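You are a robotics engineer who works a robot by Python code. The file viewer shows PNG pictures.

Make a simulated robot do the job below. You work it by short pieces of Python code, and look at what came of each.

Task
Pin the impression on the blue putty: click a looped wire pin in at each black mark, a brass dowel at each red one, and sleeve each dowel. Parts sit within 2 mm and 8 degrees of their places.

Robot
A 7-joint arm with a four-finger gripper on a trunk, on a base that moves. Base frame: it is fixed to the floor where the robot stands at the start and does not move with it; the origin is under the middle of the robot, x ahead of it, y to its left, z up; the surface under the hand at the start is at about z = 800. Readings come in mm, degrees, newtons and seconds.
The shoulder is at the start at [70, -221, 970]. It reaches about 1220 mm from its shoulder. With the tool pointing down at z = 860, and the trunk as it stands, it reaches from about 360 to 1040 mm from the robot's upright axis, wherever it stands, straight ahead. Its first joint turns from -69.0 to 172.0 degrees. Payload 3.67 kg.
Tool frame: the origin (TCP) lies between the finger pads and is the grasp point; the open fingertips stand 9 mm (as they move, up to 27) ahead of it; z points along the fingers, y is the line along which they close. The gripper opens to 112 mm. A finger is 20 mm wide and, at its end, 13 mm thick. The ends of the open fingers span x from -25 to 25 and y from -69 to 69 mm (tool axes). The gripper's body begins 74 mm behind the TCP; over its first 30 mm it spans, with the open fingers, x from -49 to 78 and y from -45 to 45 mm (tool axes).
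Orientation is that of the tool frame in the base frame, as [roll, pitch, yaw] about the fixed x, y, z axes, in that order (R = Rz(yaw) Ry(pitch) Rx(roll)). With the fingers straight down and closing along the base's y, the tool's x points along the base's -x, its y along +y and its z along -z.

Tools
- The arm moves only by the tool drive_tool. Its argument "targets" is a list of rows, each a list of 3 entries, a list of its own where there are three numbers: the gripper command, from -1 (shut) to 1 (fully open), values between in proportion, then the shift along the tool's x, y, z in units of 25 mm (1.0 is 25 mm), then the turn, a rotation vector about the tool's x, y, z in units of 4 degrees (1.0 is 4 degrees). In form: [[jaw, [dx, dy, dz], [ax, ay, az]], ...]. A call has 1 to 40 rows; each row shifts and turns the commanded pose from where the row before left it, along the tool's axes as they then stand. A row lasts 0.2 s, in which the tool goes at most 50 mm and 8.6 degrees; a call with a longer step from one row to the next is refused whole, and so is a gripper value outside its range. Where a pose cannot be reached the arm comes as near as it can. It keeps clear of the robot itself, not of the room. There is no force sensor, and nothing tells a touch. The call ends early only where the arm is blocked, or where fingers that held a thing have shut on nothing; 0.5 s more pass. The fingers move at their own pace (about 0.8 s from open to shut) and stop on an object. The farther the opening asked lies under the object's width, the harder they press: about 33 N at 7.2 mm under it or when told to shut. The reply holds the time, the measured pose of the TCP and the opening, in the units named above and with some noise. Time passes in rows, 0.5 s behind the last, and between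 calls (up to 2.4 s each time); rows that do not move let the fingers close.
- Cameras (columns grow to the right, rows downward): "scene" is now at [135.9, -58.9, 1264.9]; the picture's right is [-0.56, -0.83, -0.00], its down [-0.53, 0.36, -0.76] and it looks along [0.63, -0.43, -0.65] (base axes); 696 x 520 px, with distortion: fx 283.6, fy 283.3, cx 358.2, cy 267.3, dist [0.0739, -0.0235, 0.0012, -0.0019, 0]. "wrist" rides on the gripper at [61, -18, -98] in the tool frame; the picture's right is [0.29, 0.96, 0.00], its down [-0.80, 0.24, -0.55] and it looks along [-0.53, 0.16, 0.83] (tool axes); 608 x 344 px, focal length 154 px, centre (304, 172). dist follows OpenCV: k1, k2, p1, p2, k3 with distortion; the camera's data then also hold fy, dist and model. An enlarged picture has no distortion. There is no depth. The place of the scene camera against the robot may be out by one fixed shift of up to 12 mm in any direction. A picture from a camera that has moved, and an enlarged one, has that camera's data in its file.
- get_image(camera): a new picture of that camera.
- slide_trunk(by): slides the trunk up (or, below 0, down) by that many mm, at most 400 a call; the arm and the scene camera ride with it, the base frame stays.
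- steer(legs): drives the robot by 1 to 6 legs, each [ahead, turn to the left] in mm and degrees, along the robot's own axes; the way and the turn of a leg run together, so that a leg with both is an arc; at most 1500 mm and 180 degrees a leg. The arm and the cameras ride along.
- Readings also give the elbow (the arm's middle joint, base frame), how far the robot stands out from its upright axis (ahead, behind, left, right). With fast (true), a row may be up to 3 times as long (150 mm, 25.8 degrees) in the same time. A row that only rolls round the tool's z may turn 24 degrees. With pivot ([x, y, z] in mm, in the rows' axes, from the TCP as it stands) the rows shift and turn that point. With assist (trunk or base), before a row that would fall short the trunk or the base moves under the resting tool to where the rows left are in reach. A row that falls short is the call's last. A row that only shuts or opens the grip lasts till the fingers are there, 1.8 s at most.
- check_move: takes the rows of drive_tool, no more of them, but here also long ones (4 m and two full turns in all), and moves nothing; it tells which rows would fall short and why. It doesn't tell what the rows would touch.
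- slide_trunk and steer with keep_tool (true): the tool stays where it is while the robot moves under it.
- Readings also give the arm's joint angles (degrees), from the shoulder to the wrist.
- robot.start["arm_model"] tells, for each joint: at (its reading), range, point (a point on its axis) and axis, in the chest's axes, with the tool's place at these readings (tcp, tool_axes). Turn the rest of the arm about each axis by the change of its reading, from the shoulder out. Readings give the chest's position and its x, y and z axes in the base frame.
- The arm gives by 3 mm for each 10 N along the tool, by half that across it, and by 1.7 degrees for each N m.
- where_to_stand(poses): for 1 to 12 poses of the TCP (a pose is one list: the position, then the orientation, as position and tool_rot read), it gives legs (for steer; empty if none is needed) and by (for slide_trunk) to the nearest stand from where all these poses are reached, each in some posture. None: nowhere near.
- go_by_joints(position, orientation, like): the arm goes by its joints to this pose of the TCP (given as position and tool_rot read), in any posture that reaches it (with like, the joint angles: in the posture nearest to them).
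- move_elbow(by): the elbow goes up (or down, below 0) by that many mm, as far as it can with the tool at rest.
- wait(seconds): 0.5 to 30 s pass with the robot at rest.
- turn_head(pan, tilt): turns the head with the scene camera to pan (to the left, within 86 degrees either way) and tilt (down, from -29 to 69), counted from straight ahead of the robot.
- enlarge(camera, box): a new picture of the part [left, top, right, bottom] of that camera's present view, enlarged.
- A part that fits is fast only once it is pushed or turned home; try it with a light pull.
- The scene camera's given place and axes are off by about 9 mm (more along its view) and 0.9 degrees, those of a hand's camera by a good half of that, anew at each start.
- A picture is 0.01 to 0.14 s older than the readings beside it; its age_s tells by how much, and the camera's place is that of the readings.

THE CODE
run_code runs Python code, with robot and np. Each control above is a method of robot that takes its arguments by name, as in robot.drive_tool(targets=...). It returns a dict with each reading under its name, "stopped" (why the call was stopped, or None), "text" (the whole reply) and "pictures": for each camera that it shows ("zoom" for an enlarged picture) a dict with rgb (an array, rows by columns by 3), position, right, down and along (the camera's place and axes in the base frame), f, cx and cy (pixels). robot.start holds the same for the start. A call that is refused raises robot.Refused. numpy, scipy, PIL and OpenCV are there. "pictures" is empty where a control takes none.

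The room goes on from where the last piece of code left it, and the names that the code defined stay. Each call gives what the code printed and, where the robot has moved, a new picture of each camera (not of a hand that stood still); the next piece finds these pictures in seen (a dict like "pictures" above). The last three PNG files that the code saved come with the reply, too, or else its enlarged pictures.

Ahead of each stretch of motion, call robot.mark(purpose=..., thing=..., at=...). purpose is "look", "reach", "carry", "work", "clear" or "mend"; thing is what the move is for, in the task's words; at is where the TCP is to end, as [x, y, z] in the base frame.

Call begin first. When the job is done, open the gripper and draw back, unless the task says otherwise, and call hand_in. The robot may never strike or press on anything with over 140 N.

Request:
begin()

```text
The code runs in /workdir/runs/start0.
time_s: 0.0
position: [420.9, -586.9, 1066.0]
tool_rot: [-180.0, 0.0, -180.0]
opening: 111.9
joint angles: [131.7, -16.7, -90.4, 115.5, -131.5, 84.5, 83.2]
elbow: [449.4, -104.8, 1309.4]
trunk travel left (down, up): [-418.0, 422.0]
robot x, y, heading: [1.4, -0.2, 0.1]
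stands out: [536.0, 280.0, 300.0, 665.0]
chest position: [1.9, -1.2, 969.9]
chest axes: [[1.0, 0.0, -0.0002], [0.0, 1.0, 0.0003], [0.0002, -0.0003, 1.0]]
head pan, tilt: [-34.3, 40.3]
at 0 s; pictures: scene, wrist
```

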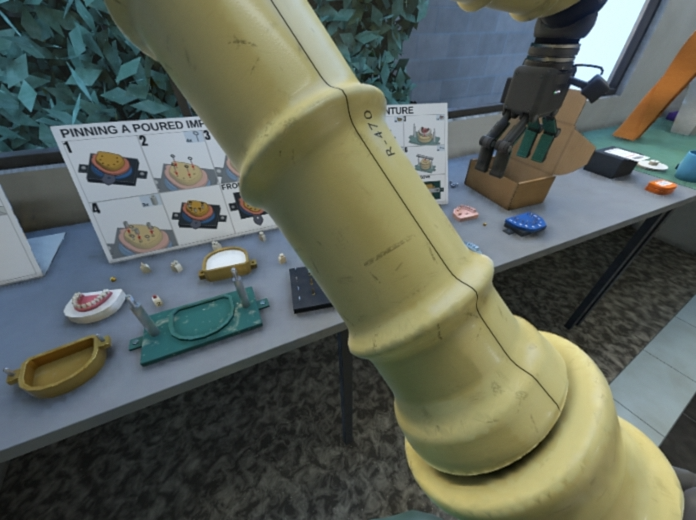

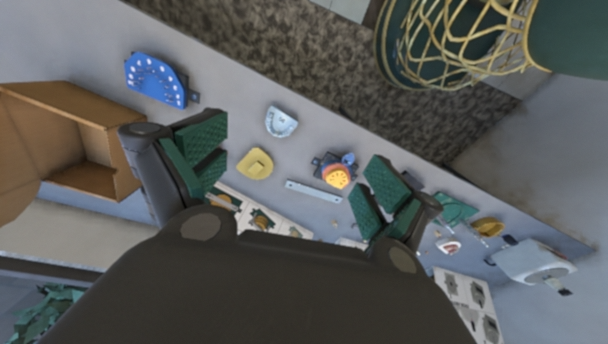

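```python
print(robot.start.keys())
for k,v in robot.start.items():
    if k!='pictures': print(k,v)
for c,p in robot.start['pictures'].items():
    print(c,{k:(v if k!='rgb' else v.shape) for k,v in p.items()})
a=robot.enlarge(camera='scene',box=[40,100,290,280])
b=robot.enlarge(camera='wrist',box=[270,120,390,210])
print(a['text'],b['text'])
```

```text
dict_keys(['stopped', 'text', 'time_s', 'position', 'tool_rot', 'opening', 'joint angles', 'elbow', 'trunk travel left (down, up)', 'robot x, y, heading', 'stands out', 'chest position', 'chest axes', 'head pan, tilt', 'pictures', 'arm_model'])
stopped None
text time_s: 0.0
position: [420.9, -586.9, 1066.0]
tool_rot: [-180.0, 0.0, -180.0]
opening: 111.9
joint angles: [131.7, -16.7, -90.4, 115.5, -131.5, 84.5, 83.2]
elbow: [449.4, -104.8, 1309.4]
trunk travel left (down, up): [-418.0, 422.0]
robot x, y, heading: [1.4, -0.2, 0.1]
stands out: [536.0, 280.0, 300.0, 665.0]
chest position: [1.9, -1.2, 969.9]
chest axes: [[1.0, 0.0, -0.0002], [0.0, 1.0, 0.0003], [0.0002, -0.0003, 1.0]]
head pan, tilt: [-34.3, 40.3]
time_s 0.0
position [420.9, -586.9, 1066.0]
tool_rot [-180.0, 0.0, -180.0]
opening 111.9
joint angles [131.7, -16.7, -90.4, 115.5, -131.5, 84.5, 83.2]
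elbow [449.4, -104.8, 1309.4]
trunk travel left (down, up) [-418.0, 422.0]
robot x, y, heading [1.4, -0.2, 0.1]
stands out [536.0, 280.0, 300.0, 665.0]
chest position [1.9, -1.2, 969.9]
chest axes [[1.0, 0.0, -0.0002], [0.0, 1.0, 0.0003], [0.0002, -0.0003, 1.0]]
head pan, tilt [-34.3, 40.3]
arm_model {'at': [131.68, -16.73, -90.42, 115.5, -131.55, 84.46, 83.18], 'range': [[-66.0, 170.0], [-23.0, 147.0], [-147.0, 147.0], [2.0, 144.0], [-164.0, 164.0], [-115.0, 115.0], [-172.0, 172.0]], 'point': [[69.9, -135.8, 0.1], [69.9, -221.1, 0.2], [181.4, -176.2, 99.5], [449.4, -106.4, 338.6], [458.1, -263.7, 347.9], [419.5, -586.3, 316.6], [419.5, -586.3, 261.6]], 'axis': [[0.0, -1.0, 0.0003], [0.6651, -0.0003, -0.7467], [0.7151, 0.288, 0.6369], [0.6667, -0.0073, -0.7453], [-0.1183, -0.9883, -0.0961], [0.9929, -0.1188, -0.0005], [-0.0005, -0.0003, -1.0]], 'slides': [False, False, False, False, False, False, False], 'tcp': [419.4, -586.4, 95.1], 'tool_axes': [[-1.0, 0.0, 0.0005], [0.0, 1.0, -0.0003], [-0.0005, -0.0003, -1.0]]}
scene {'position': array([ 135.9,  -58.9, 1264.9]), 'right': array([-5.637e-01, -8.260e-01, -2.000e-04]), 'down': array([-0.5344,  0.3649, -0.7624]), 'along': array([ 0.6298, -0.4296, -0.6471]), 'f': 283.6, 'cx': 358.2, 'cy': 267.3, 'fy': 283.3, 'dist': array([ 0.0739, -0.0235,  0.0012, -0.0019,  0.    ]), 'model': 'radial', 'age_s': 0.04, 'rgb': (520, 696, 3)}
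wrist {'position': array([ 358.6, -603.6, 1162.6]), 'right': array([-2.887e-01,  9.574e-01,  1.000e-04]), 'down': array([0.7967, 0.2401, 0.5547]), 'along': array([ 0.5309,  0.1601, -0.8321]), 'f': 153.5, 'cx': 304.0, 'cy': 172.0, 'age_s': 0.021, 'rgb': (344, 608, 3)}
2.93 times; it has an f, cx and cy of its own 3.82 times; it has an f, cx and cy of its own
at 0 s; pictures: 002_zoom.png, 003_zoom.png
```

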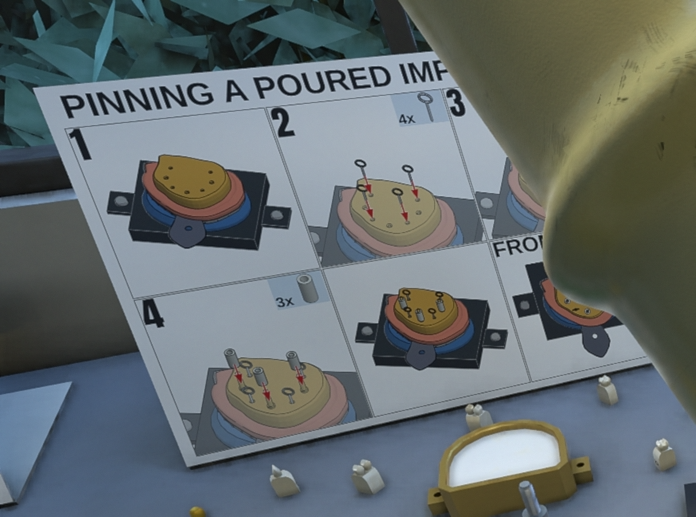

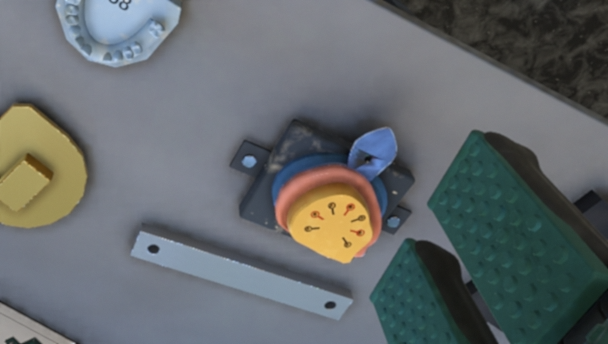

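```python
import cv2
from PIL import Image
from scipy.spatial.transform import Rotation as Rot
def ray(p,u,v):
    if 'dist' in p and p.get('dist') is not None and np.any(p['dist']):
        K=np.array([[p['f'],0,p['cx']],[0,p.get('fy',p['f']),p['cy']],[0,0,1]])
        x,y=cv2.undistortPoints(np.array([[[u,v]]],float),K,np.array(p['dist']))[0,0]
    else:
        x=(u-p['cx'])/p['f']; y=(v-p['cy'])/p.get('fy',p['f'])
    d=np.array(p['along'])+x*np.array(p['right'])+y*np.array(p['down'])
    return np.array(p['position']),d/np.linalg.norm(d)
def onz(p,u,v,z):
    o,d=ray(p,u,v); return o+d*(z-o[2])/d[2]
def proj(p,P):
    q=np.array(P,float)-p['position']
    x=q@p['right']/(q@p['along']); y=q@p['down']/(q@p['along'])
    if 'dist' in p and p.get('dist') is not None:
        k1,k2,p1,p2,k3=p['dist']; r2=x*x+y*y; g=1+k1*r2+k2*r2*r2+k3*r2**3
        x,y=x*g+2*p1*x*y+p2*(r2+2*x*x), y*g+p1*(r2+2*y*y)+2*p2*x*y
    return np.array([p['cx']+p['f']*x,p['cy']+p.get('fy',p['f'])*y])
def zoom(cam,box):
    return robot.enlarge(camera=cam,box=[int(round(x)) for x in box])['pictures']['zoom']
def save(img,name,scale=1):
    im=Image.fromarray(img if isinstance(img,np.ndarray) else img['rgb'])
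    if scale!=1: im=im.resize((int(im.width*scale),int(im.height*scale)),Image.LANCZOS)
    im.save(name)
W0=robot.start['pictures']['wrist']; S0=robot.start['pictures']['scene']
print(onz(W0,336,176,840), onz(W0,414,180,810), onz(S0,310,290,810))
z1=zoom('wrist',[310,150,370,195]); z2=zoom('wrist',[380,150,480,230]); z3=zoom('scene',[270,240,370,330])
save(z1,'a.png',1.5);save(z2,'b.png',1.5);save(z3,'c.png')
print({k:v for k,v in z1.items() if k!='rgb'})
```

```text
[ 552.51559029 -459.21360826  840.        ] [ 519.08425094 -226.59861988  810.        ] [ 574.52614033 -226.37224908  810.        ]
{'position': array([ 358.6, -603.6, 1162.6]), 'right': array([-2.887e-01,  9.574e-01,  1.000e-04]), 'down': array([0.7967, 0.2401, 0.5547]), 'along': array([ 0.5309,  0.1601, -0.8321]), 'f': 1173.3, 'cx': 28.8, 'cy': 168.2, 'age_s': 0.021}
at 0 s; pictures: a.png, b.png, c.png
```

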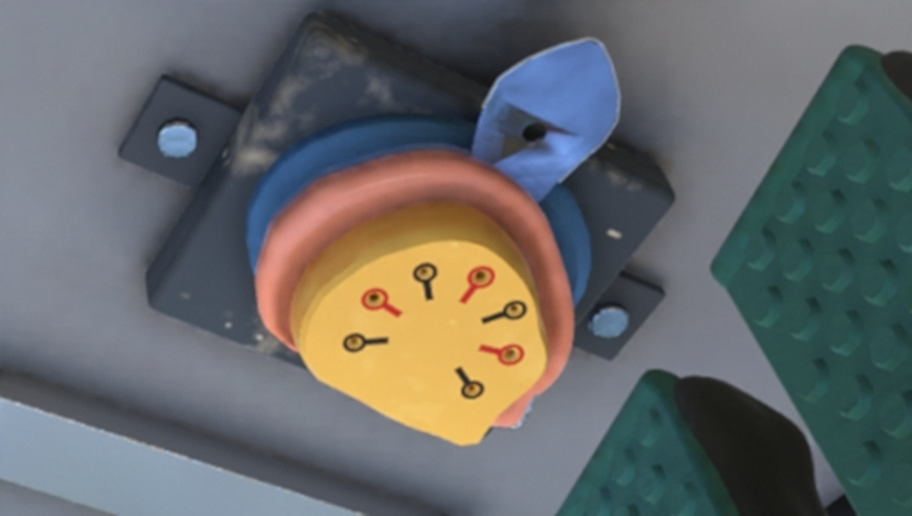

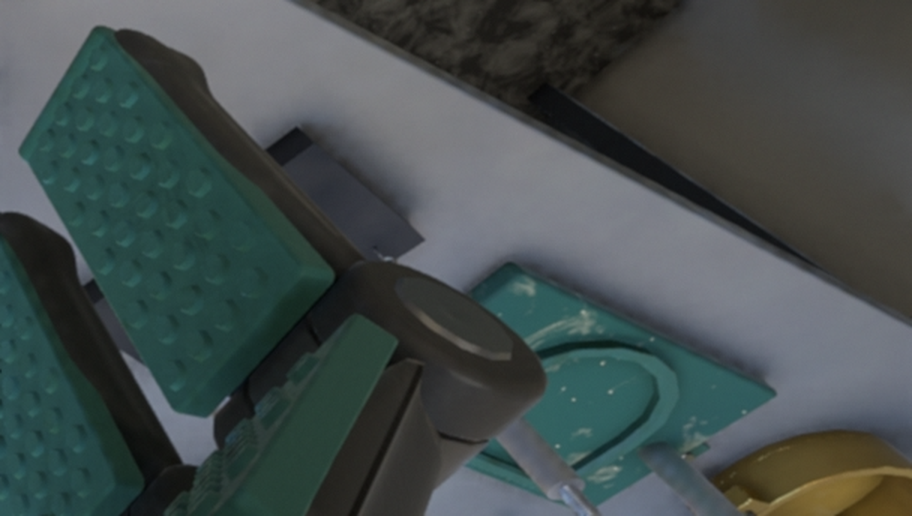

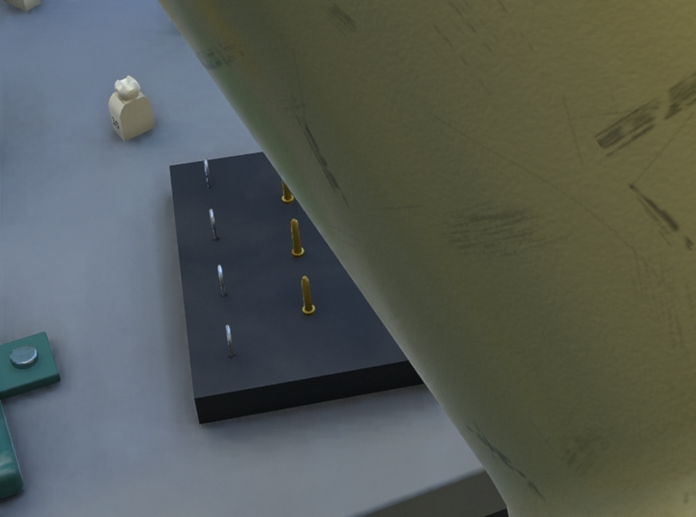

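```python
z1=zoom('scene',[460,80,600,190]); z2=zoom('wrist',[100,80,260,240]); z3=zoom('wrist',[320,130,460,270])
save(z1,'a.png',1.3);save(z2,'b.png',1.5);save(z3,'c.png',1.5)
for uv in [(0,450),(340,322),(500,264),(690,197)]: print(onz(S0,*uv,800))
```

```text
[544.90255682 264.11978034 800.        ]
[ 465.67796561 -238.52723396  800.        ]
[ 396.72163859 -671.71619949  800.        ]
[  263.72064439 -1491.8595443    800.        ]
at 0 s; pictures: a.png, b.png, c.png
```

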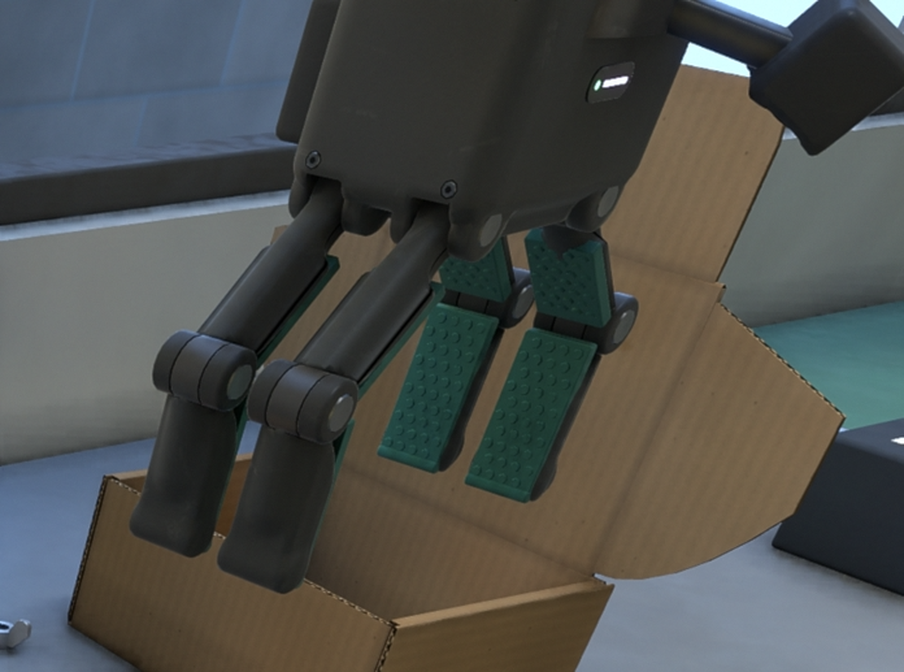

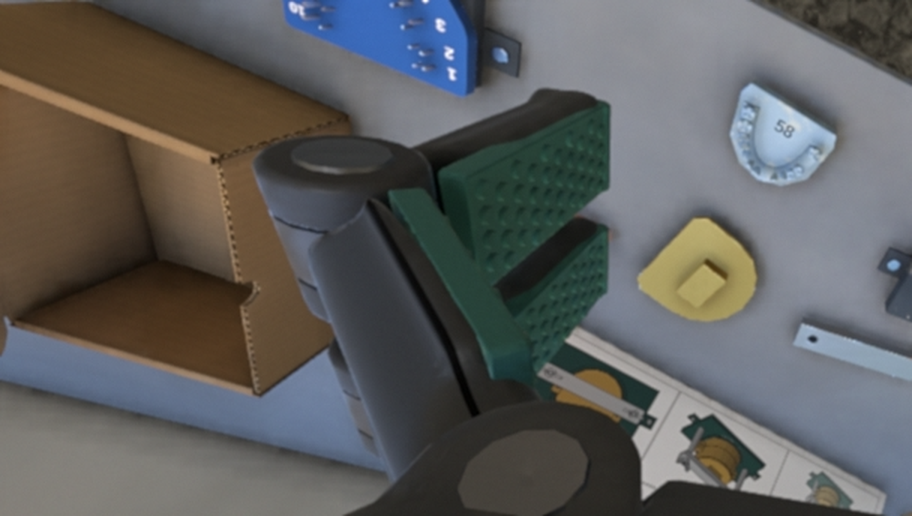

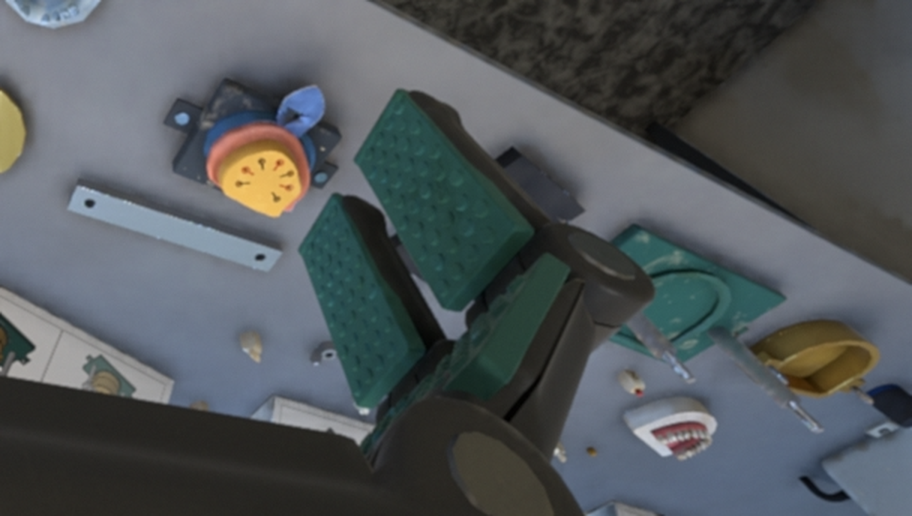

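```python
from scipy.optimize import least_squares
AM=robot.start['arm_model']; CH=np.array(robot.start['chest position'])
def fk(q,chest=None):
    chest=CH if chest is None else chest
    R=np.eye(3); t=np.zeros(3); pts=[]
    for i in range(7):
        p=np.array(AM['point'][i]); a=np.array(AM['axis'][i]); a=a/np.linalg.norm(a)
        pts.append(R@p+t+chest)
        Ri=Rot.from_rotvec(a*np.radians(q[i]-AM['at'][i])).as_matrix()
        t=R@(p-Ri@p)+t; R=R@Ri
    return R@np.array(AM['tcp'])+t+chest, R@np.array(AM['tool_axes']).T, np.array(pts)
def Rm(rpy): return Rot.from_euler('xyz',rpy,degrees=True).as_matrix()
def rpy(R): return Rot.from_matrix(R).as_euler('xyz',degrees=True)
def Rtool(yaw,tilt):
    # yaw: turn about base z from start; tilt: +x corner lowest
    return Rot.from_euler('z',yaw,degrees=True).as_matrix()@np.diag([-1.,1,-1])@Rot.from_euler('y',-tilt,degrees=True).as_matrix()
print(Rtool(0,20))
lo=np.array(AM['range'])[:,0]; hi=np.array(AM['range'])[:,1]
def ik(P,R,q0,w=0.02,chest=None):
    def f(q):
        p,Rq,_=fk(q,chest)
        return np.r_[p-P,Rot.from_matrix(Rq@R.T).as_rotvec()*500,(q-q0)*w]
    s=least_squares(f,np.clip(q0,lo+1,hi-1),bounds=(lo,hi))
    return s.x,np.linalg.norm(s.fun[:6])
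rng=np.random.default_rng(0)
np.set_printoptions(precision=2,suppress=True,linewidth=160)
sol=[]
for k in range(60):
    q,e=ik(np.array([540,-440,950.]),Rtool(-9,0),rng.uniform(lo,hi))
    if e<1: sol.append((q,fk(q)[2][3]))
sol.sort(key=lambda s:s[1][1])
for q,el in sol: print(q.round(0),el.round(0))
```

```text
[[-0.93969262  0.          0.34202014]
 [ 0.          1.          0.        ]
 [-0.34202014  0.         -0.93969262]]
[ -66.  100.  -91.  121.  -74. -107.   53.] [ 186. -728. 1020.]
[ 119.   80.   84.  121.  -74. -106.   52.] [ 183. -728. 1027.]
[ 100.   80.  104.  121.  -75. -110.   53.] [ 194. -728. 1002.]
[ 128.   80.   74.  121.  107.  105. -128.] [ 177. -728. 1040.]
[  97.   80.  107.  121.  105.  110. -127.] [ 196. -728.  997.]
[  97.   80.  108.  121.  105.  110. -127.] [ 196. -728.  996.]
[  96.   80.  109.  121.  105.  110. -127.] [ 197. -728.  996.]
[  95.   80.  110.  121.  -76. -111.   54.] [ 198. -728.  993.]
[ 136.   79.   65.  121.  -72. -103.   51.] [ 172. -727. 1053.]
[  83.   78.  124.  121.  103.  113. -126.] [ 207. -726.  973.]
[  80.   78.  127.  121.  103.  114. -126.] [ 209. -725.  969.]
[  80.   78.  127.  121.  103.  114. -126.] [ 210. -725.  968.]
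[ -31.  102. -130.  121.  -71. -100.   50.] [ 163. -724. 1077.]
[  77.   78.  131.  121.  -77. -115.   55.] [ 213. -724.  961.]
[  77.   78.  131.  121.  -77. -115.   55.] [ 213. -724.  961.]
[  77.   77.  131.  121.  103.  115. -125.] [ 213. -724.  961.]
[ 163.   74.   34.  121.  111.   95. -132.] [ 150. -716. 1118.]
[ -17.  106. -147.  121.  -69.  -95.   48.] [ 149. -716. 1120.]
[170.  70.  24. 121. -66. -90.  46.] [ 138. -705. 1156.]
[ 170.   70.   24.  121.  114.   90. -134.] [ 138. -705. 1156.]
[170.   6. -24. 121.  -2. -47. -14.] [ 194. -292. 1472.]
[170.   6. -24. 121.  -2. -47. -14.] [ 194. -292. 1472.]
[170.   6. -24. 121.  -2. -47. -14.] [ 194. -292. 1472.]
[ 164.   -5.  -31.  121. -164.   49.  149.] [ 242. -199. 1462.]
[164.  -6. -32. 121.  18. -49. -33.] [ 247. -189. 1460.]
[162.  -8. -34. 121.  21. -50. -36.] [ 257. -173. 1455.]
[156. -16. -42. 121.  34. -55. -48.] [ 302. -105. 1423.]
[ 148.  -23.  -52.  121. -135.   62.  121.] [ 352.  -45. 1373.]
[ 148.  -23.  -52.  121. -135.   62.  121.] [ 352.  -45. 1373.]
[ 148.  -23.  -52.  121. -135.   62.  121.] [ 352.  -45. 1373.]
[ 148.  -23.  -52.  121. -135.   62.  121.] [ 352.  -45. 1373.]
at 0 s; pictures: none, as the robot has not moved
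```

```python
robot.mark(purpose='look',thing='impression and rack of pins (raise the elbow out of the head camera view)',at=[421,-587,1066])
r=robot.move_elbow(by=170)
print(r['text'])
```

```text
time_s: 0.8
position: [421.2, -587.2, 1066.0]
tool_rot: [-180.0, -0.1, -180.0]
opening: 111.9
joint angles: [134.5, -16.7, -87.7, 115.5, -133.4, 82.4, 85.1]
elbow: [436.7, -103.0, 1326.8]
out of reach, approached as far as the arm can: row 1
trunk travel left (down, up): [-418.0, 422.0]
robot x, y, heading: [1.4, -0.2, 0.1]
stands out: [521.0, 280.0, 300.0, 666.0]
chest position: [2.2, -1.3, 969.8]
chest axes: [[1.0, 0.0, -0.0005], [0.0, 1.0, 0.0004], [0.0005, -0.0004, 1.0]]
head pan, tilt: [-34.3, 40.3]
at 1 s; pictures: scene, wrist
```

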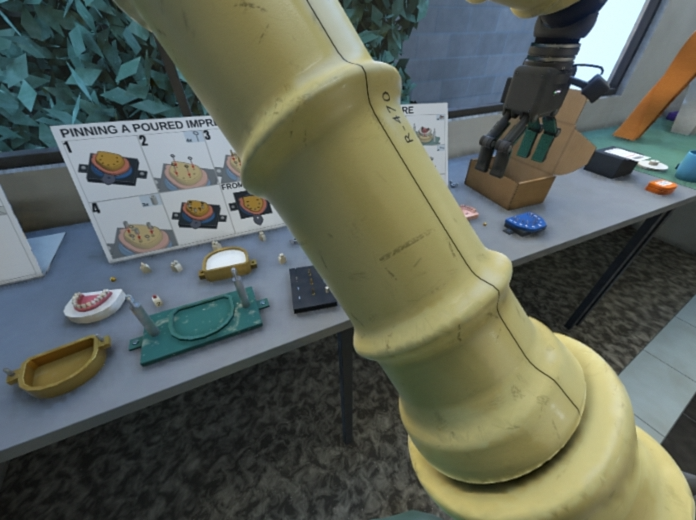

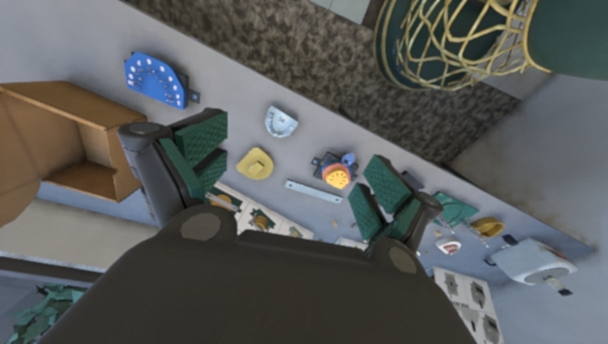

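```python
z1=zoom('scene',[165,175,285,245]); z2=zoom('scene',[225,180,280,230]); z3=zoom('scene',[282,258,348,318])
save(z1,'a.png',1.5);save(z2,'b.png',1.3);save(z3,'c.png',1.5)
SR0=z3
```

```text
at 1 s; pictures: a.png, b.png, c.png
```

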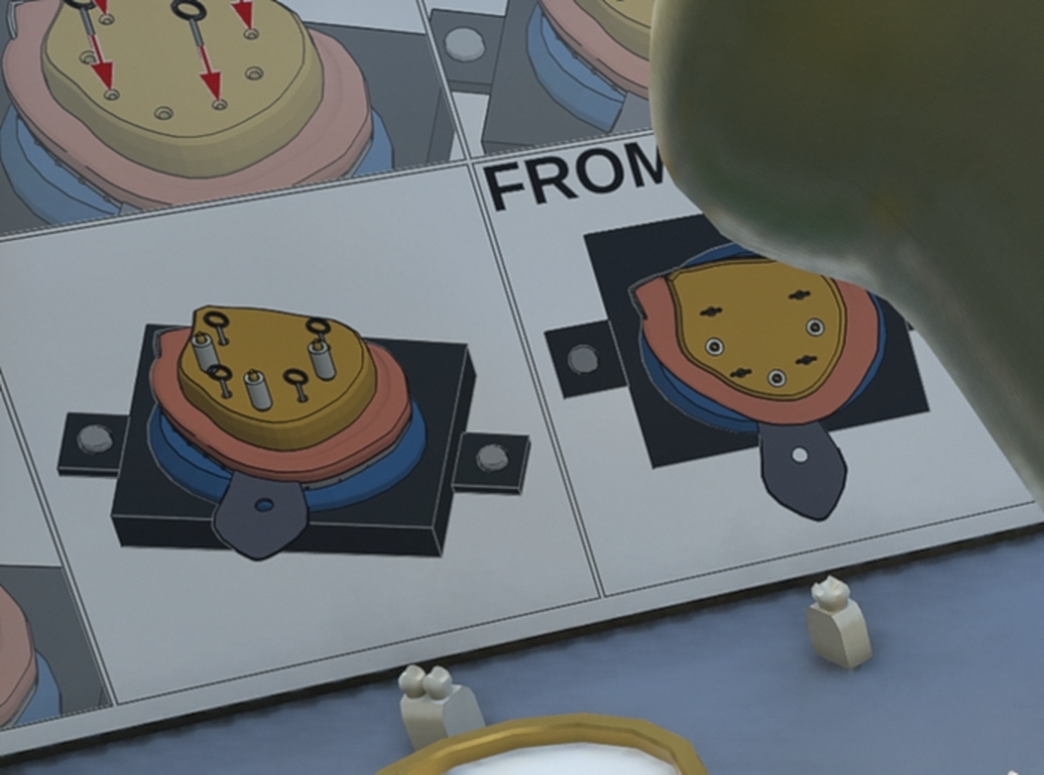

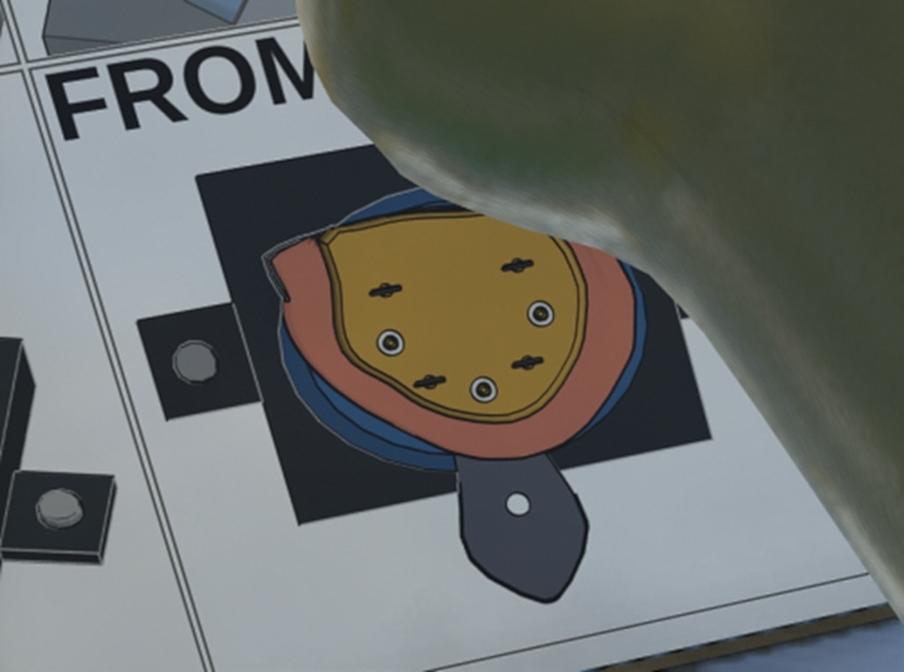

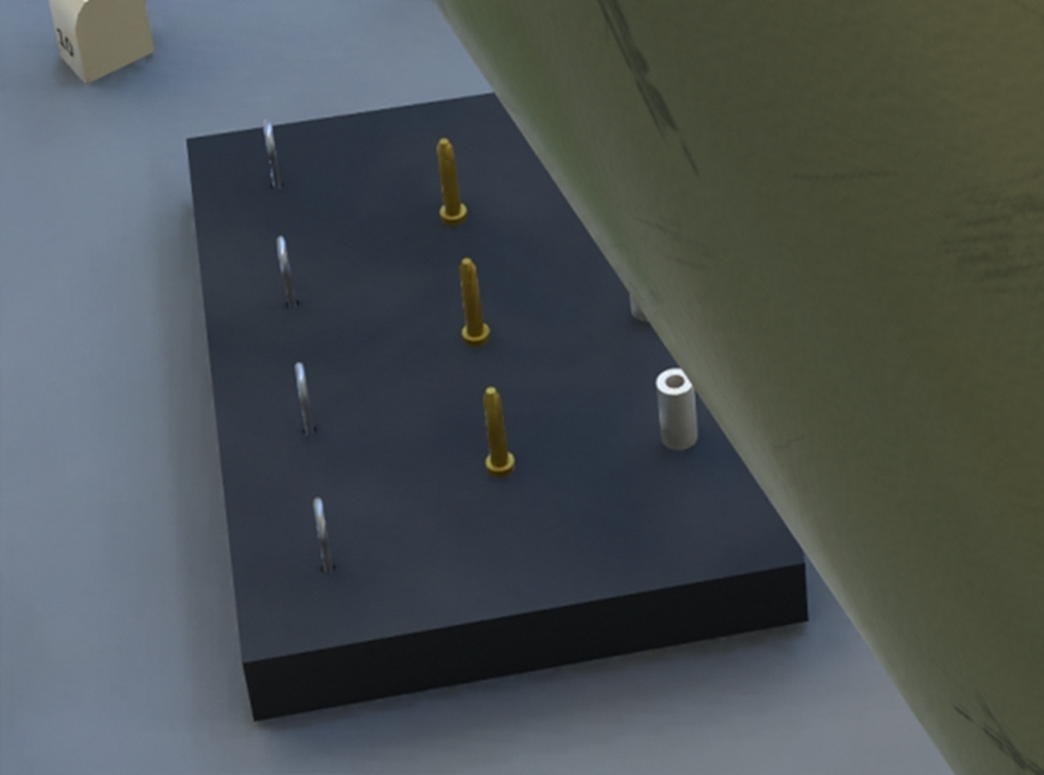

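```python
for n,uv in [('c1',(243,661)),('c2',(804,562)),('c3',(187,139)),('l1',(327,568)),('l2',(308,430)),('l3',(291,303)),('l4',(276,185)),('d1',(499,464)),('d2',(475,334)),('d3',(453,214)),('s1',(679,437))]:
    print(n,onz(SR0,uv[0]/1.5,uv[1]/1.5,814))
print(onz(SR0,254/1.5,720/1.5,800))
zI=zoom('wrist',[310,150,370,195]); WI0=zI
save(zI,'a.png',1.5)
for uv in [(354,342),(375,299),(425,273),(481,277),(514,310),(510,354),(472,389)]: print(onz(zI,uv[0]/1.5,uv[1]/1.5,850))
b1=onz(zI,177/1.5,139/1.5,805); b2=onz(zI,609/1.5,322/1.5,805); print(b1,b2,np.degrees(np.arctan2(*(b2-b1)[1::-1])))
```

```text
c1 [ 539.25 -170.63  814.  ]
c2 [ 506.74 -256.64  814.  ]
c3 [ 664.74 -216.35  814.  ]
l1 [ 550.14 -190.66  814.  ]
l2 [ 581.35 -201.93  814.  ]
l3 [ 612.32 -213.2   814.  ]
l4 [ 643.23 -224.61  814.  ]
d1 [ 555.5  -225.33  814.  ]
d2 [ 586.57 -236.71  814.  ]
d3 [ 617.45 -248.06  814.  ]
s1 [ 543.82 -253.91  814.  ]
[ 538.99 -170.23  800.  ]
[ 561.1  -471.07  850.  ]
[ 549.   -471.14  850.  ]
[ 539.56 -463.49  850.  ]
[ 537.05 -451.52  850.  ]
[ 542.98 -440.95  850.  ]
[ 554.21 -436.64  850.  ]
[ 565.68 -440.61  850.  ]
[ 547.23 -514.2   805.  ] [ 565.99 -393.09  805.  ] 81.1964889118511
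at 1 s; pictures: a.png
```

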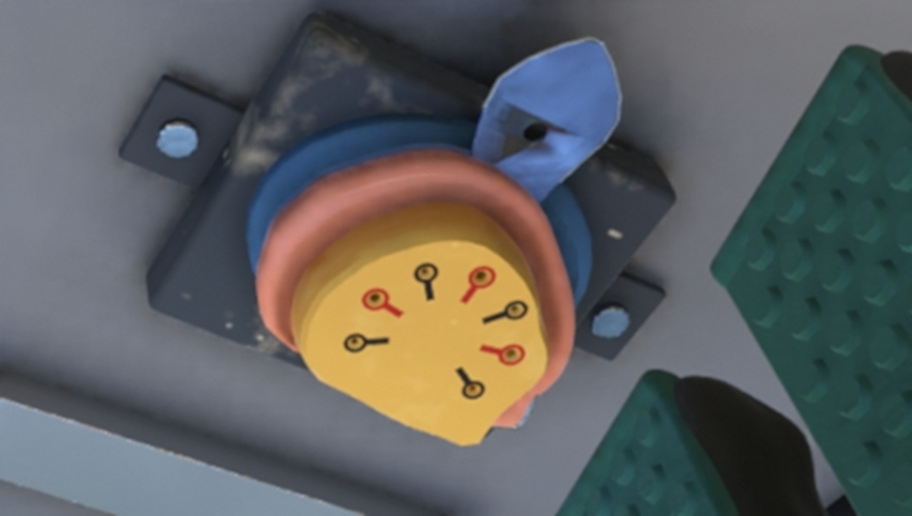

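```python
def height(p,base_uv,top_uv,z0):
    B=onz(p,*base_uv,z0)
    s=least_squares(lambda h:proj(p,B+[0,0,h[0]])-np.array(top_uv),[10.]); return s.x[0],s.fun
for n,b,t in [('l1',(327,568),(318,499)),('d1',(499,464),(491,390)),('s1',(679,437),(674,380))]:
    print(n,height(SR0,np.array(b)/1.5,np.array(t)/1.5,814))
print('mm/px',np.dot(np.array([545,-250,820])-SR0['position'],SR0['along'])/SR0['f']/1.5)
CORN=np.array([24,0,22.])
def poses(tilt):
    out=[]
    for P,yaws in [((550,-190,824),[-20]),((643,-225,824),[-20]),((544,-254,824),[-20,0,81]),((550,-190,880),[-20]),((550,-455,860),[-20,0,81,-99])]:
        for y in yaws:
            R=Rtool(y,tilt); out.append((np.array(P)-R@CORN,R,y))
    return out
for tilt in (35,):
  for dx,dz in [(0,0),(0,-150),(-120,0),(0,200)]:
    print('tilt',tilt,dx,dz)
    ch=CH+[dx,0,dz]
    for P,R,y in poses(tilt):
        best=None
        for q0 in ([130,60,60,125,-60,-70,50],[130,60,60,125,-60,-70,-50],[130,60,60,125,-60,-70,140]):
            q,e=ik(P,R,np.array(q0,float),chest=ch)
            if best is None or e<best[1]-0.01: best=(q,e)
        print('  ',y,P.round(0),best[0].round(0),round(best[1],1),fk(best[0],ch)[2][3].round(0))
```

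```text
l1 (np.float64(16.311197572762396), array([-2.82,  0.55]))
d1 (np.float64(17.643505969067487), array([-1.82,  0.27]))
s1 (np.float64(13.734870379011905), array([-0.47,  0.05]))
mm/px 0.17069810612244896
tilt 35 0 0
   -20 [ 557. -192.  856.] [ 130.   50.   58.  144. -109.  -83.  113.] 1.6 [ 360. -600. 1184.]
   -20 [ 650. -227.  856.] [ 127.   53.   58.  133. -111.  -79.  101.] 0.0 [ 357. -616. 1158.]
   -20 [ 551. -256.  856.] [ 143.   55.   43.  144. -109.  -75.  105.] 13.6 [ 285. -635. 1207.]
   0 [ 551. -254.  856.] [ 147.   62.   38.  144. -110.  -63.   82.] 19.0 [ 239. -669. 1179.]
   81 [ 545. -247.  856.] [123.  78.  63. 131. -62. -60. -35.] 0.0 [ 197. -725. 1031.]
   -20 [ 557. -192.  912.] [ 136.   51.   61.  142. -101.  -83.  108.] 0.0 [ 333. -604. 1211.]
   -20 [ 557. -457.  892.] [ 133.   91.   63.  138. -111.  -87.   66.] 0.0 [ 100. -743.  974.]
   0 [ 557. -455.  892.] [ 131.   96.   66.  137. -103.  -79.   42.] 0.0 [  66. -743.  945.]
   81 [ 551. -448.  892.] [132.  92.  61. 117. -57. -82. -54.] 0.0 [  94. -743.  966.]
   -99 [ 549. -462.  892.] [ 144.   64.   40.  126.  -90. -109.  148.] 0.0 [ 241. -679. 1155.]
tilt 35 0 -150
   -20 [ 557. -192.  856.] [146.  50.  62. 138. -89. -84. 100.] 0.0 [ 285. -600. 1110.]
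   -20 [ 650. -227.  856.] [142.  51.  59. 128. -94. -81.  91.] 0.0 [ 304. -606. 1086.]
   -20 [ 551. -256.  856.] [147.  60.  61. 139. -91. -87.  93.] 0.0 [ 244. -656. 1051.]
   0 [ 551. -254.  856.] [145.  67.  65. 140. -91. -80.  71.] 0.0 [ 220. -688. 1001.]
   81 [ 545. -247.  856.] [130.  75.  74. 125. -51. -72. -31.] 0.0 [ 208. -715.  921.]
   -20 [ 557. -192.  912.] [151.  49.  62. 134. -83. -85.  96.] 0.0 [ 261. -595. 1131.]
   -20 [ 557. -457.  892.] [145.  84.  69. 131. -96. -97.  63.] 0.0 [ 133. -736.  885.]
   0 [ 557. -455.  892.] [143.  88.  72. 129. -90. -90.  41.] 0.0 [ 111. -741.  854.]
   81 [ 551. -448.  892.] [137.  86.  71. 110. -49. -92. -47.] 0.0 [ 130. -738.  865.]
   -99 [ 549. -462.  892.] [ 161.   57.   36.  119.  -79. -112.  139.] 0.0 [ 200. -645. 1096.]
tilt 35 -120 0
   -20 [ 557. -192.  856.] [ 126.   47.   58.  129. -110.  -77.  103.] 0.0 [ 272. -579. 1175.]
   -20 [ 650. -227.  856.] [ 124.   46.   56.  117. -109.  -71.   93.] 0.0 [ 281. -574. 1169.]
   -20 [ 551. -256.  856.] [ 127.   55.   57.  131. -112.  -77.   96.] 0.0 [ 221. -632. 1147.]
   0 [ 551. -254.  856.] [ 126.   61.   58.  132. -112.  -67.   74.] 0.0 [ 186. -664. 1117.]
   81 [ 545. -247.  856.] [114.  68.  69. 115. -59. -60. -42.] 0.0 [ 165. -691. 1051.]
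   -20 [ 557. -192.  912.] [ 132.   46.   58.  128. -103.  -78.  100.] 0.0 [ 250. -577. 1209.]
   -20 [ 557. -457.  892.] [ 133.   78.   56.  124. -111.  -77.   68.] 0.0 [  69. -724. 1052.]
   0 [ 557. -455.  892.] [ 132.   82.   58.  123. -104.  -69.   43.] 0.0 [  40. -733. 1024.]
   81 [ 551. -448.  892.] [121.  78.  65. 102. -53. -77. -61.] 0.0 [  76. -725. 1029.]
   -99 [ 549. -462.  892.] [140.  50.  36. 110. -87. -98. 142.] 0.0 [ 199. -608. 1219.]
tilt 35 0 200
   -20 [ 557. -192.  856.] [ 100.   49.   57.  142. -138.  -86.  121.] 0.0 [ 432. -597. 1214.]
   -20 [ 650. -227.  856.] [ 103.   52.   57.  131. -135.  -77.  111.] 0.0 [ 415. -611. 1228.]
   -20 [ 551. -256.  856.] [ 102.   60.   54.  144. -141.  -82.  113.] 0.0 [ 357. -657. 1209.]
   0 [ 551. -254.  856.] [ 118.   60.   35.  144. -147.  -62.  101.] 2.7 [ 333. -660. 1278.]
   81 [ 545. -247.  856.] [108.  75.  52. 129. -77. -42. -40.] 0.0 [ 231. -718. 1197.]
   -20 [ 557. -192.  912.] [ 107.   50.   58.  144. -130.  -86.  119.] 0.0 [ 419. -600. 1260.]
   -20 [ 557. -457.  892.] [ 118.   91.   48.  139. -136.  -70.   77.] 0.0 [  95. -743. 1155.]
   0 [ 557. -455.  892.] [ 118.   98.   49.  137. -128.  -59.   50.] 0.0 [  47. -741. 1130.]
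   81 [ 551. -448.  892.] [121.  93.  48. 117. -64. -64. -66.] 0.0 [  87. -743. 1151.]
   -99 [ 549. -462.  892.] [ 121.   64.   41.  126. -106.  -98.  158.] 0.0 [ 298. -681. 1272.]
at 1 s; pictures: none, as the robot has not moved
```

```python
TILT=42
for dz in (-150,):
    ch=CH+[0,0,dz]
    for P,y in [((550,-190,822),-20),((575,-265,822),-12),((544,-254,822),81),((549,-471,858),-12),((554,-437,858),-5),((537,-451,858),81),((550,-190,900),-20)]:
        R=Rtool(y,TILT); T=np.array(P)-R@CORN
        q,e=ik(T,R,np.array([160,55,40,125,-70,-70,70-y],float),chest=ch)
        print(y,T.round(0),q.round(0),round(e,1),fk(q,ch)[2][3].round(0))
R=Rtool(-20,TILT)
for T in [(560,-300,1080),(570,-260,1080),(560,-200,1080)]:
    q,e=ik(np.array(T,float),R,np.array([155,50,45,135,-85,-70,90.]))
    print(T,q.round(0),e,fk(q)[2][3],fk(q)[2][5])
print(rpy(R))
print(onz(W0,450,40,300),onz(W0,570,30,900))
```

```text
-20 [ 553. -191.  854.] [161.  41.  45. 141. -93. -71. 106.] 0.0 [ 226. -546. 1198.]
-12 [ 578. -266.  854.] [164.  56.  39. 140. -98. -69.  88.] 0.0 [ 188. -638. 1112.]
81 [ 544. -251.  854.] [153.  75.  46. 126. -43. -62. -40.] 0.0 [ 168. -717.  952.]
-12 [ 552. -472.  890.] [ 167.   90.   48.  133. -100.  -91.   52.] 0.0 [ 101. -742.  838.]
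-5 [ 557. -437.  890.] [168.  88.  46. 134. -97. -86.  50.] 0.0 [ 105. -741.  858.]
81 [ 537. -448.  890.] [164.  89.  44. 112. -44. -89. -49.] 0.0 [ 107. -742.  846.]
-20 [ 553. -191.  932.] [168.  42.  47. 136. -83. -73.  97.] 0.0 [ 184. -547. 1212.]
(560, -300, 1080) [168.  58.  44. 136. -90. -81.  85.] 0.0016109134014021256 [ 157.58 -652.23 1252.01] [ 420.73 -249.27 1244.6 ]
(570, -260, 1080) [166.  52.  46. 135. -89. -78.  90.] 0.0007692497826857367 [ 180.09 -617.42 1292.32] [ 430.73 -209.28 1244.6 ]
(560, -200, 1080) [164.  45.  50. 135. -85. -76.  96.] 0.0008358911885847724 [ 201.87 -567.63 1338.2 ] [ 420.73 -149.28 1244.6 ]
[180.  42. 160.]
[ 76.03 -34.08 300.  ] [ 220.69 -291.8   900.  ]
at 1 s; pictures: none, as the robot has not moved
```

```python
robot.mark(purpose='reach',thing='looped wire pin in the rack',at=[550,-270,1075])
try:
    r=robot.go_by_joints(position=[550,-270,1075],orientation=[180,42,160],like=[150,52,62,137,-85,-85,90])
    print(r['text'])
except robot.Refused as e: print('refused',e)
```

```text
time_s: 9.9
position: [551.2, -270.9, 1074.3]
tool_rot: [179.8, 42.1, 160.2]
opening: 111.9
joint angles: [157.4, 59.4, 57.1, 137.3, -91.1, -86.6, 89.2]
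elbow: [199.3, -652.8, 1230.1]
trunk travel left (down, up): [-418.0, 422.0]
robot x, y, heading: [1.4, -0.2, 0.1]
stands out: [597.0, 280.0, 300.0, 742.0]
chest position: [1.9, -1.3, 970.2]
chest axes: [[1.0, 0.0, -0.0001], [0.0, 1.0, 0.0004], [0.0001, -0.0004, 1.0]]
head pan, tilt: [-34.3, 40.3]
at 10 s; pictures: scene, wrist
```

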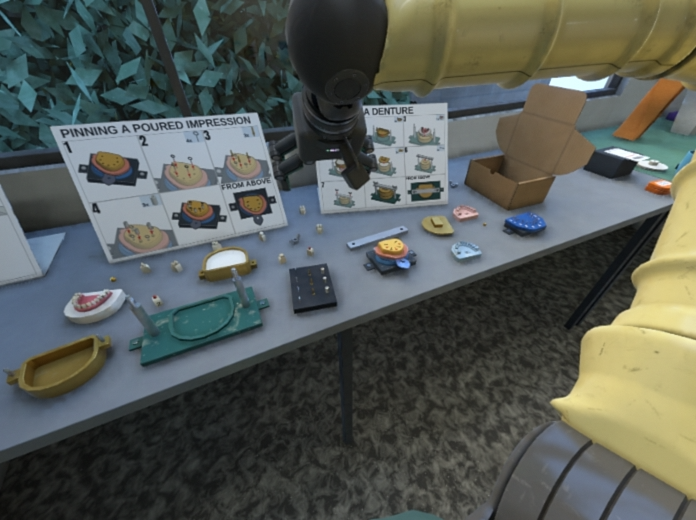

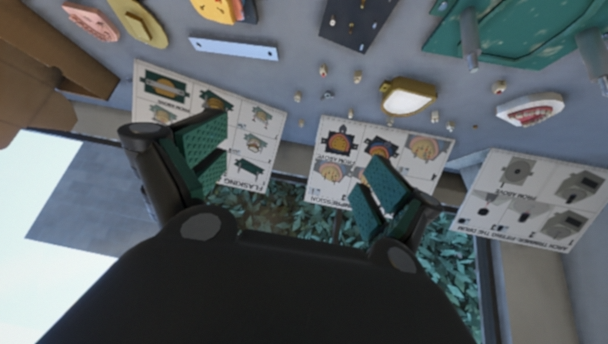

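```python
z1=zoom('scene',[190,110,300,235]); 
rr=robot.enlarge(camera='scene',box=[358,228,422,280]); print(rr.keys(), rr['text'])
SI1=rr['pictures']['zoom']; SR1=zoom('scene',[280,258,350,318])
save(z1,'a.png',1.5);save(SI1,'b.png',1.5);save(SR1,'c.png',1.5)
g=robot.get_image(camera='wrist'); print(g.keys(),g['text'])
for i in range(4):
    g=robot.get_image(camera='wrist')['pictures']['wrist']; print(g['position'],g['along']*100,g['right']*100)
```

```text
dict_keys(['stopped', 'text', '9.94 times; it has an f, cx and cy of its own', 'pictures']) 9.94 times; it has an f, cx and cy of its own
dict_keys(['stopped', 'text', 'taken', 'pictures']) taken
[ 439.2 -248.4 1106.6] [ 94.98 -17.25 -26.09] [ 12.34  97.31 -19.45]
[ 439.2 -248.4 1106.6] [ 94.98 -17.25 -26.09] [ 12.34  97.31 -19.45]
[ 439.2 -248.4 1106.6] [ 94.98 -17.25 -26.09] [ 12.34  97.31 -19.45]
[ 439.2 -248.4 1106.6] [ 94.98 -17.25 -26.09] [ 12.34  97.31 -19.45]
at 10 s; pictures: a.png, b.png, c.png
```

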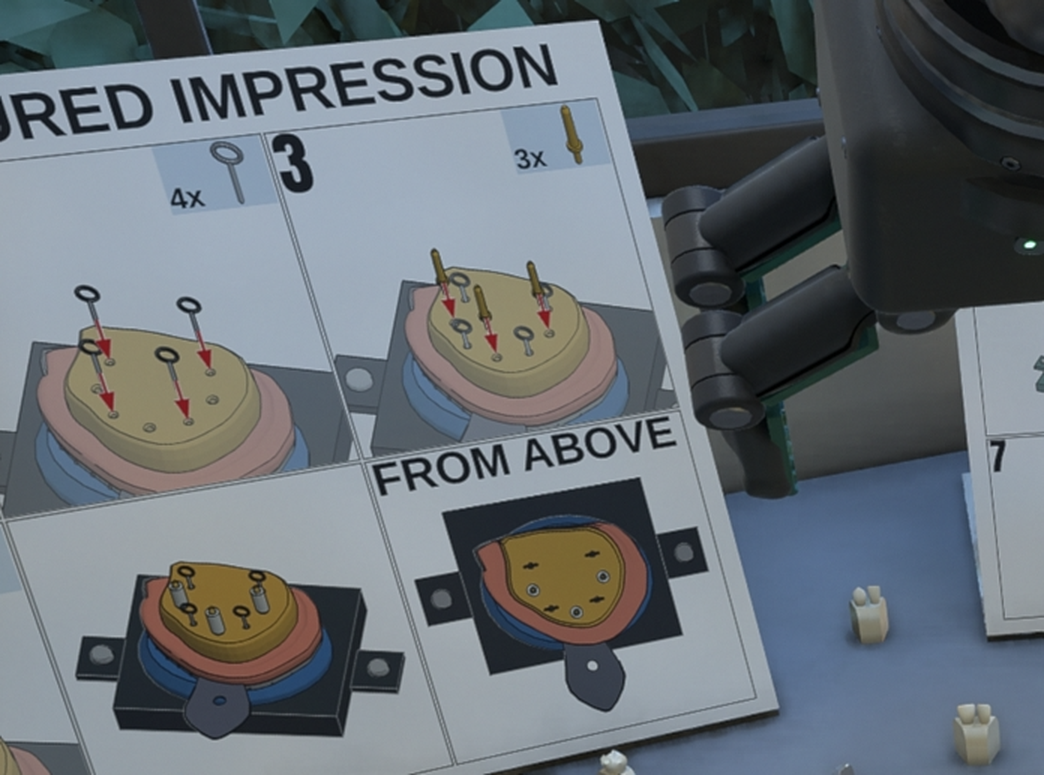

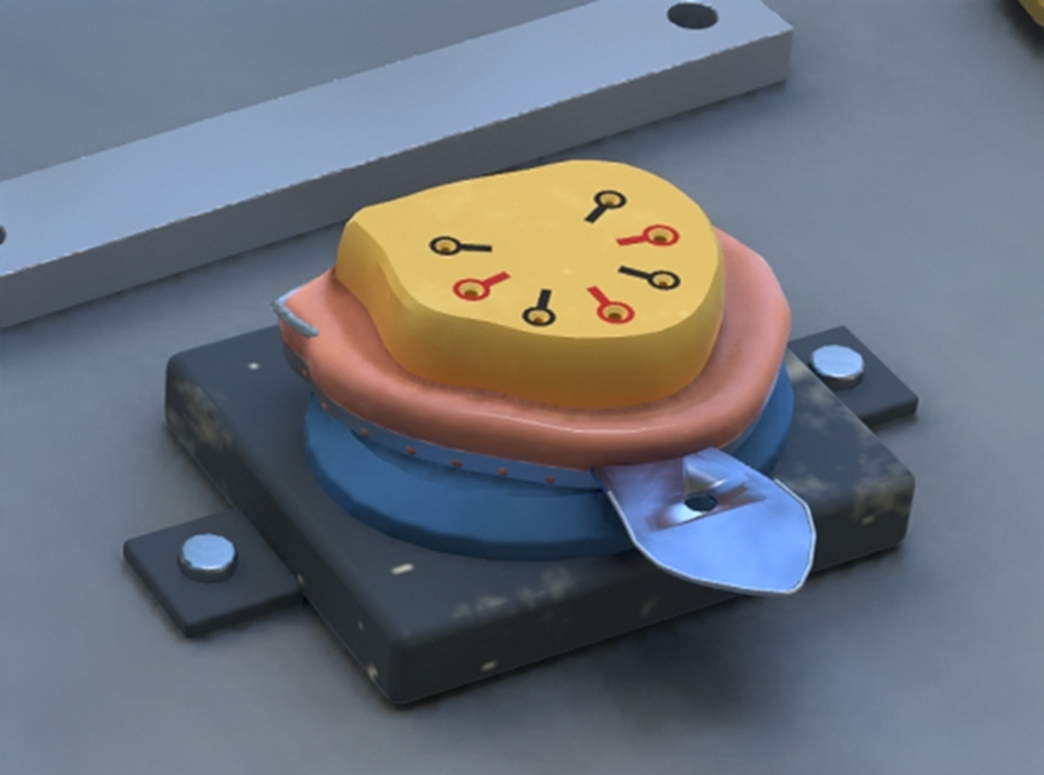

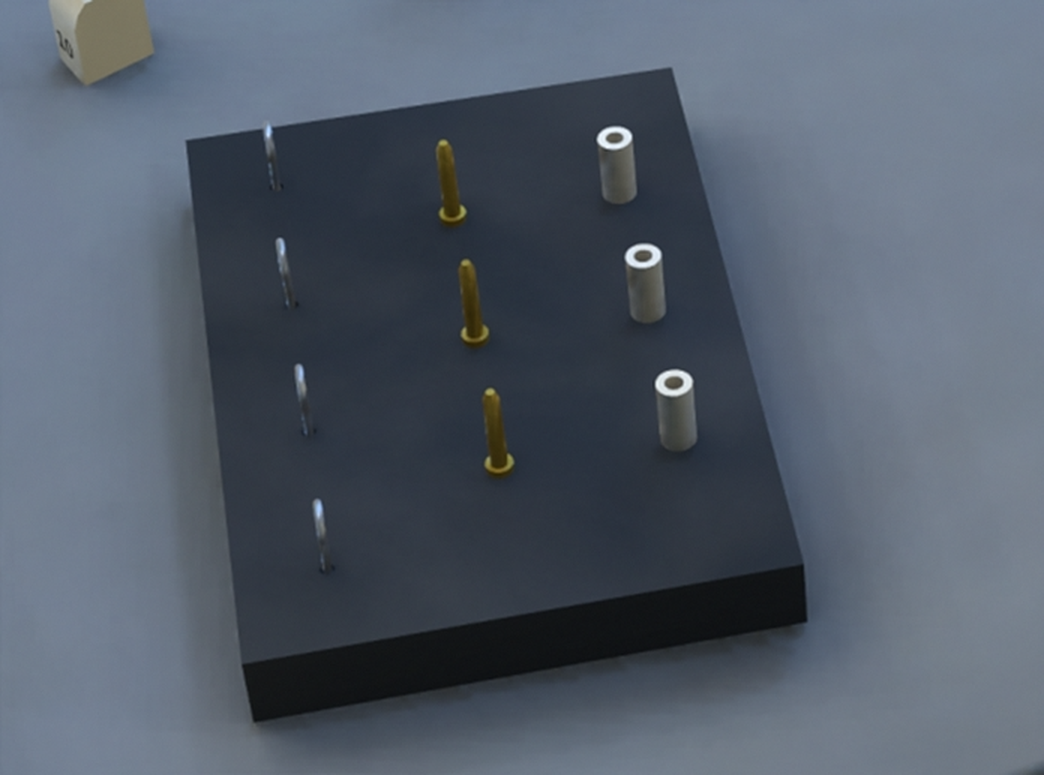

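```python
WR1=zoom('wrist',[310,0,410,57])
def camintool(r,p):
    R=Rm(r['tool_rot']); return R.T@(p['position']-np.array(r['position'])), R.T@np.c_[p['right'],p['down'],p['along']]
print(camintool(robot.start,W0)[0],camintool(robot.start,W0)[1]*100); print(camintool(r,WR1)[0],camintool(r,WR1)[1]*100)
r1=r
robot.mark(purpose='reach',thing='looped wire pin in the rack',at=[551,-271,924])
r=robot.slide_trunk(by=-150); print(r['text']); r2=r
g=robot.get_image(camera='wrist')['pictures']['wrist']; print(camintool(r,g)[0],camintool(r,g)[1]*100)
save(WR1,'a.png',1.5)
```

```text
[ 62.3 -16.7 -96.6] [[ 28.87 -79.67 -53.09]
 [ 95.74  24.01  16.01]
 [ -0.01 -55.47  83.21]]
[ 62.19 -16.42 -99.78] [[ 28.88 -79.63 -53.15]
 [ 95.74  24.28  15.65]
 [  0.45 -55.4   83.24]]
time_s: 12.4
position: [550.6, -271.1, 924.8]
tool_rot: [179.9, 42.1, 160.2]
opening: 111.9
joint angles: [157.3, 59.3, 57.3, 137.3, -91.0, -86.7, 89.3]
elbow: [200.5, -654.2, 1083.1]
trunk travel left (down, up): [-268.0, 572.0]
robot x, y, heading: [1.4, -0.2, 0.1]
stands out: [596.0, 280.0, 300.0, 741.0]
chest position: [-0.3, -1.0, 821.3]
chest axes: [[1.0, 0.0, -0.0001], [0.0, 1.0, 0.0005], [0.0001, -0.0005, 1.0]]
head pan, tilt: [-34.3, 40.3]
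[  62.25  -16.89 -100.48] [[ 28.74 -79.73 -53.07]
 [ 95.78  23.95  15.9 ]
 [  0.04 -55.4   83.25]]
at 12 s; pictures: scene, wrist, a.png
```

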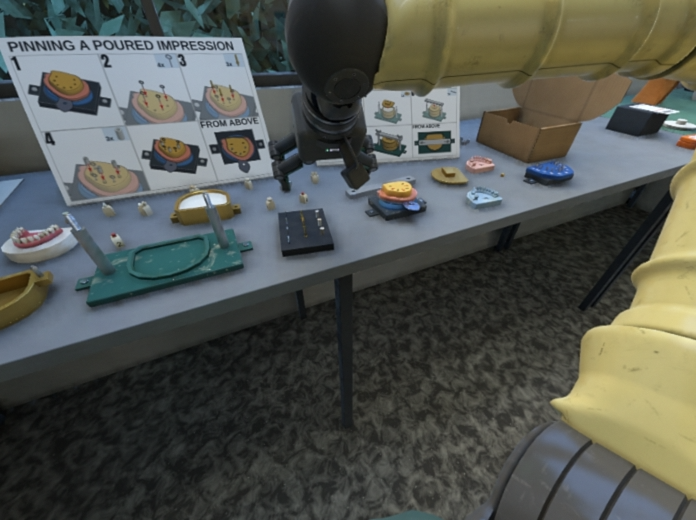

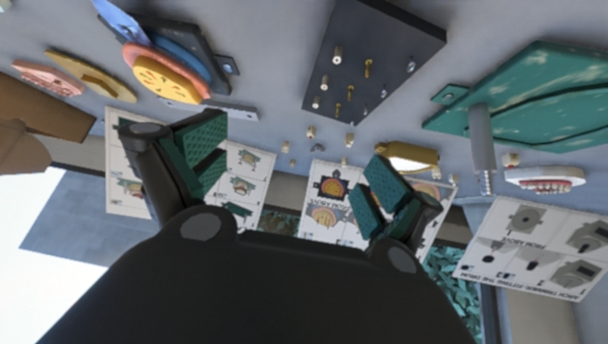

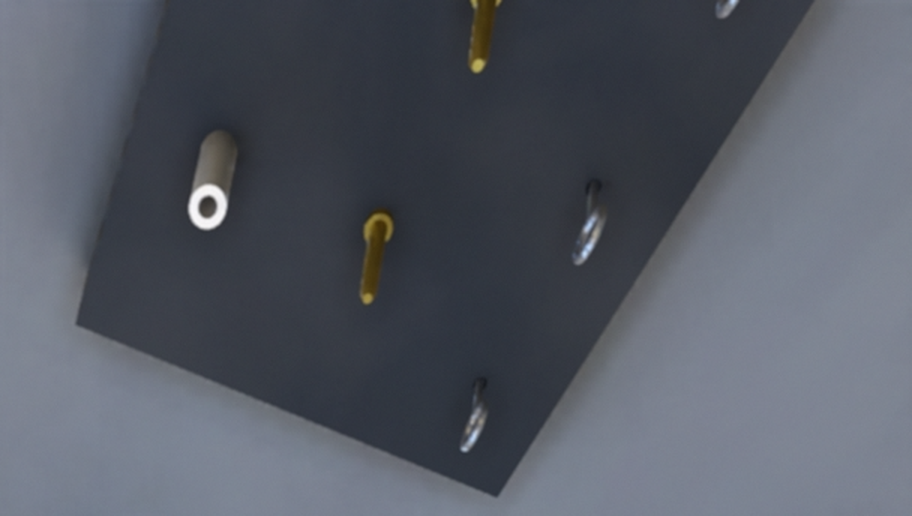

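```python
WR2=zoom('wrist',[295,25,455,135]); WI2=zoom('wrist',[120,45,245,115])
SR2=zoom('scene',[270,200,345,262]); SI2=zoom('scene',[360,172,432,226])
save(WR2,'a.png',2);save(WI2,'b.png',2);save(SR2,'c.png',1.5)
print(WR2['rgb'].shape,WR2['f'],WI2['f'],SR2['position'])
```

```text
(344, 608, 3) 480.0 746.5 [ 135.8  -59.  1115.8]
at 12 s; pictures: a.png, b.png, c.png
```

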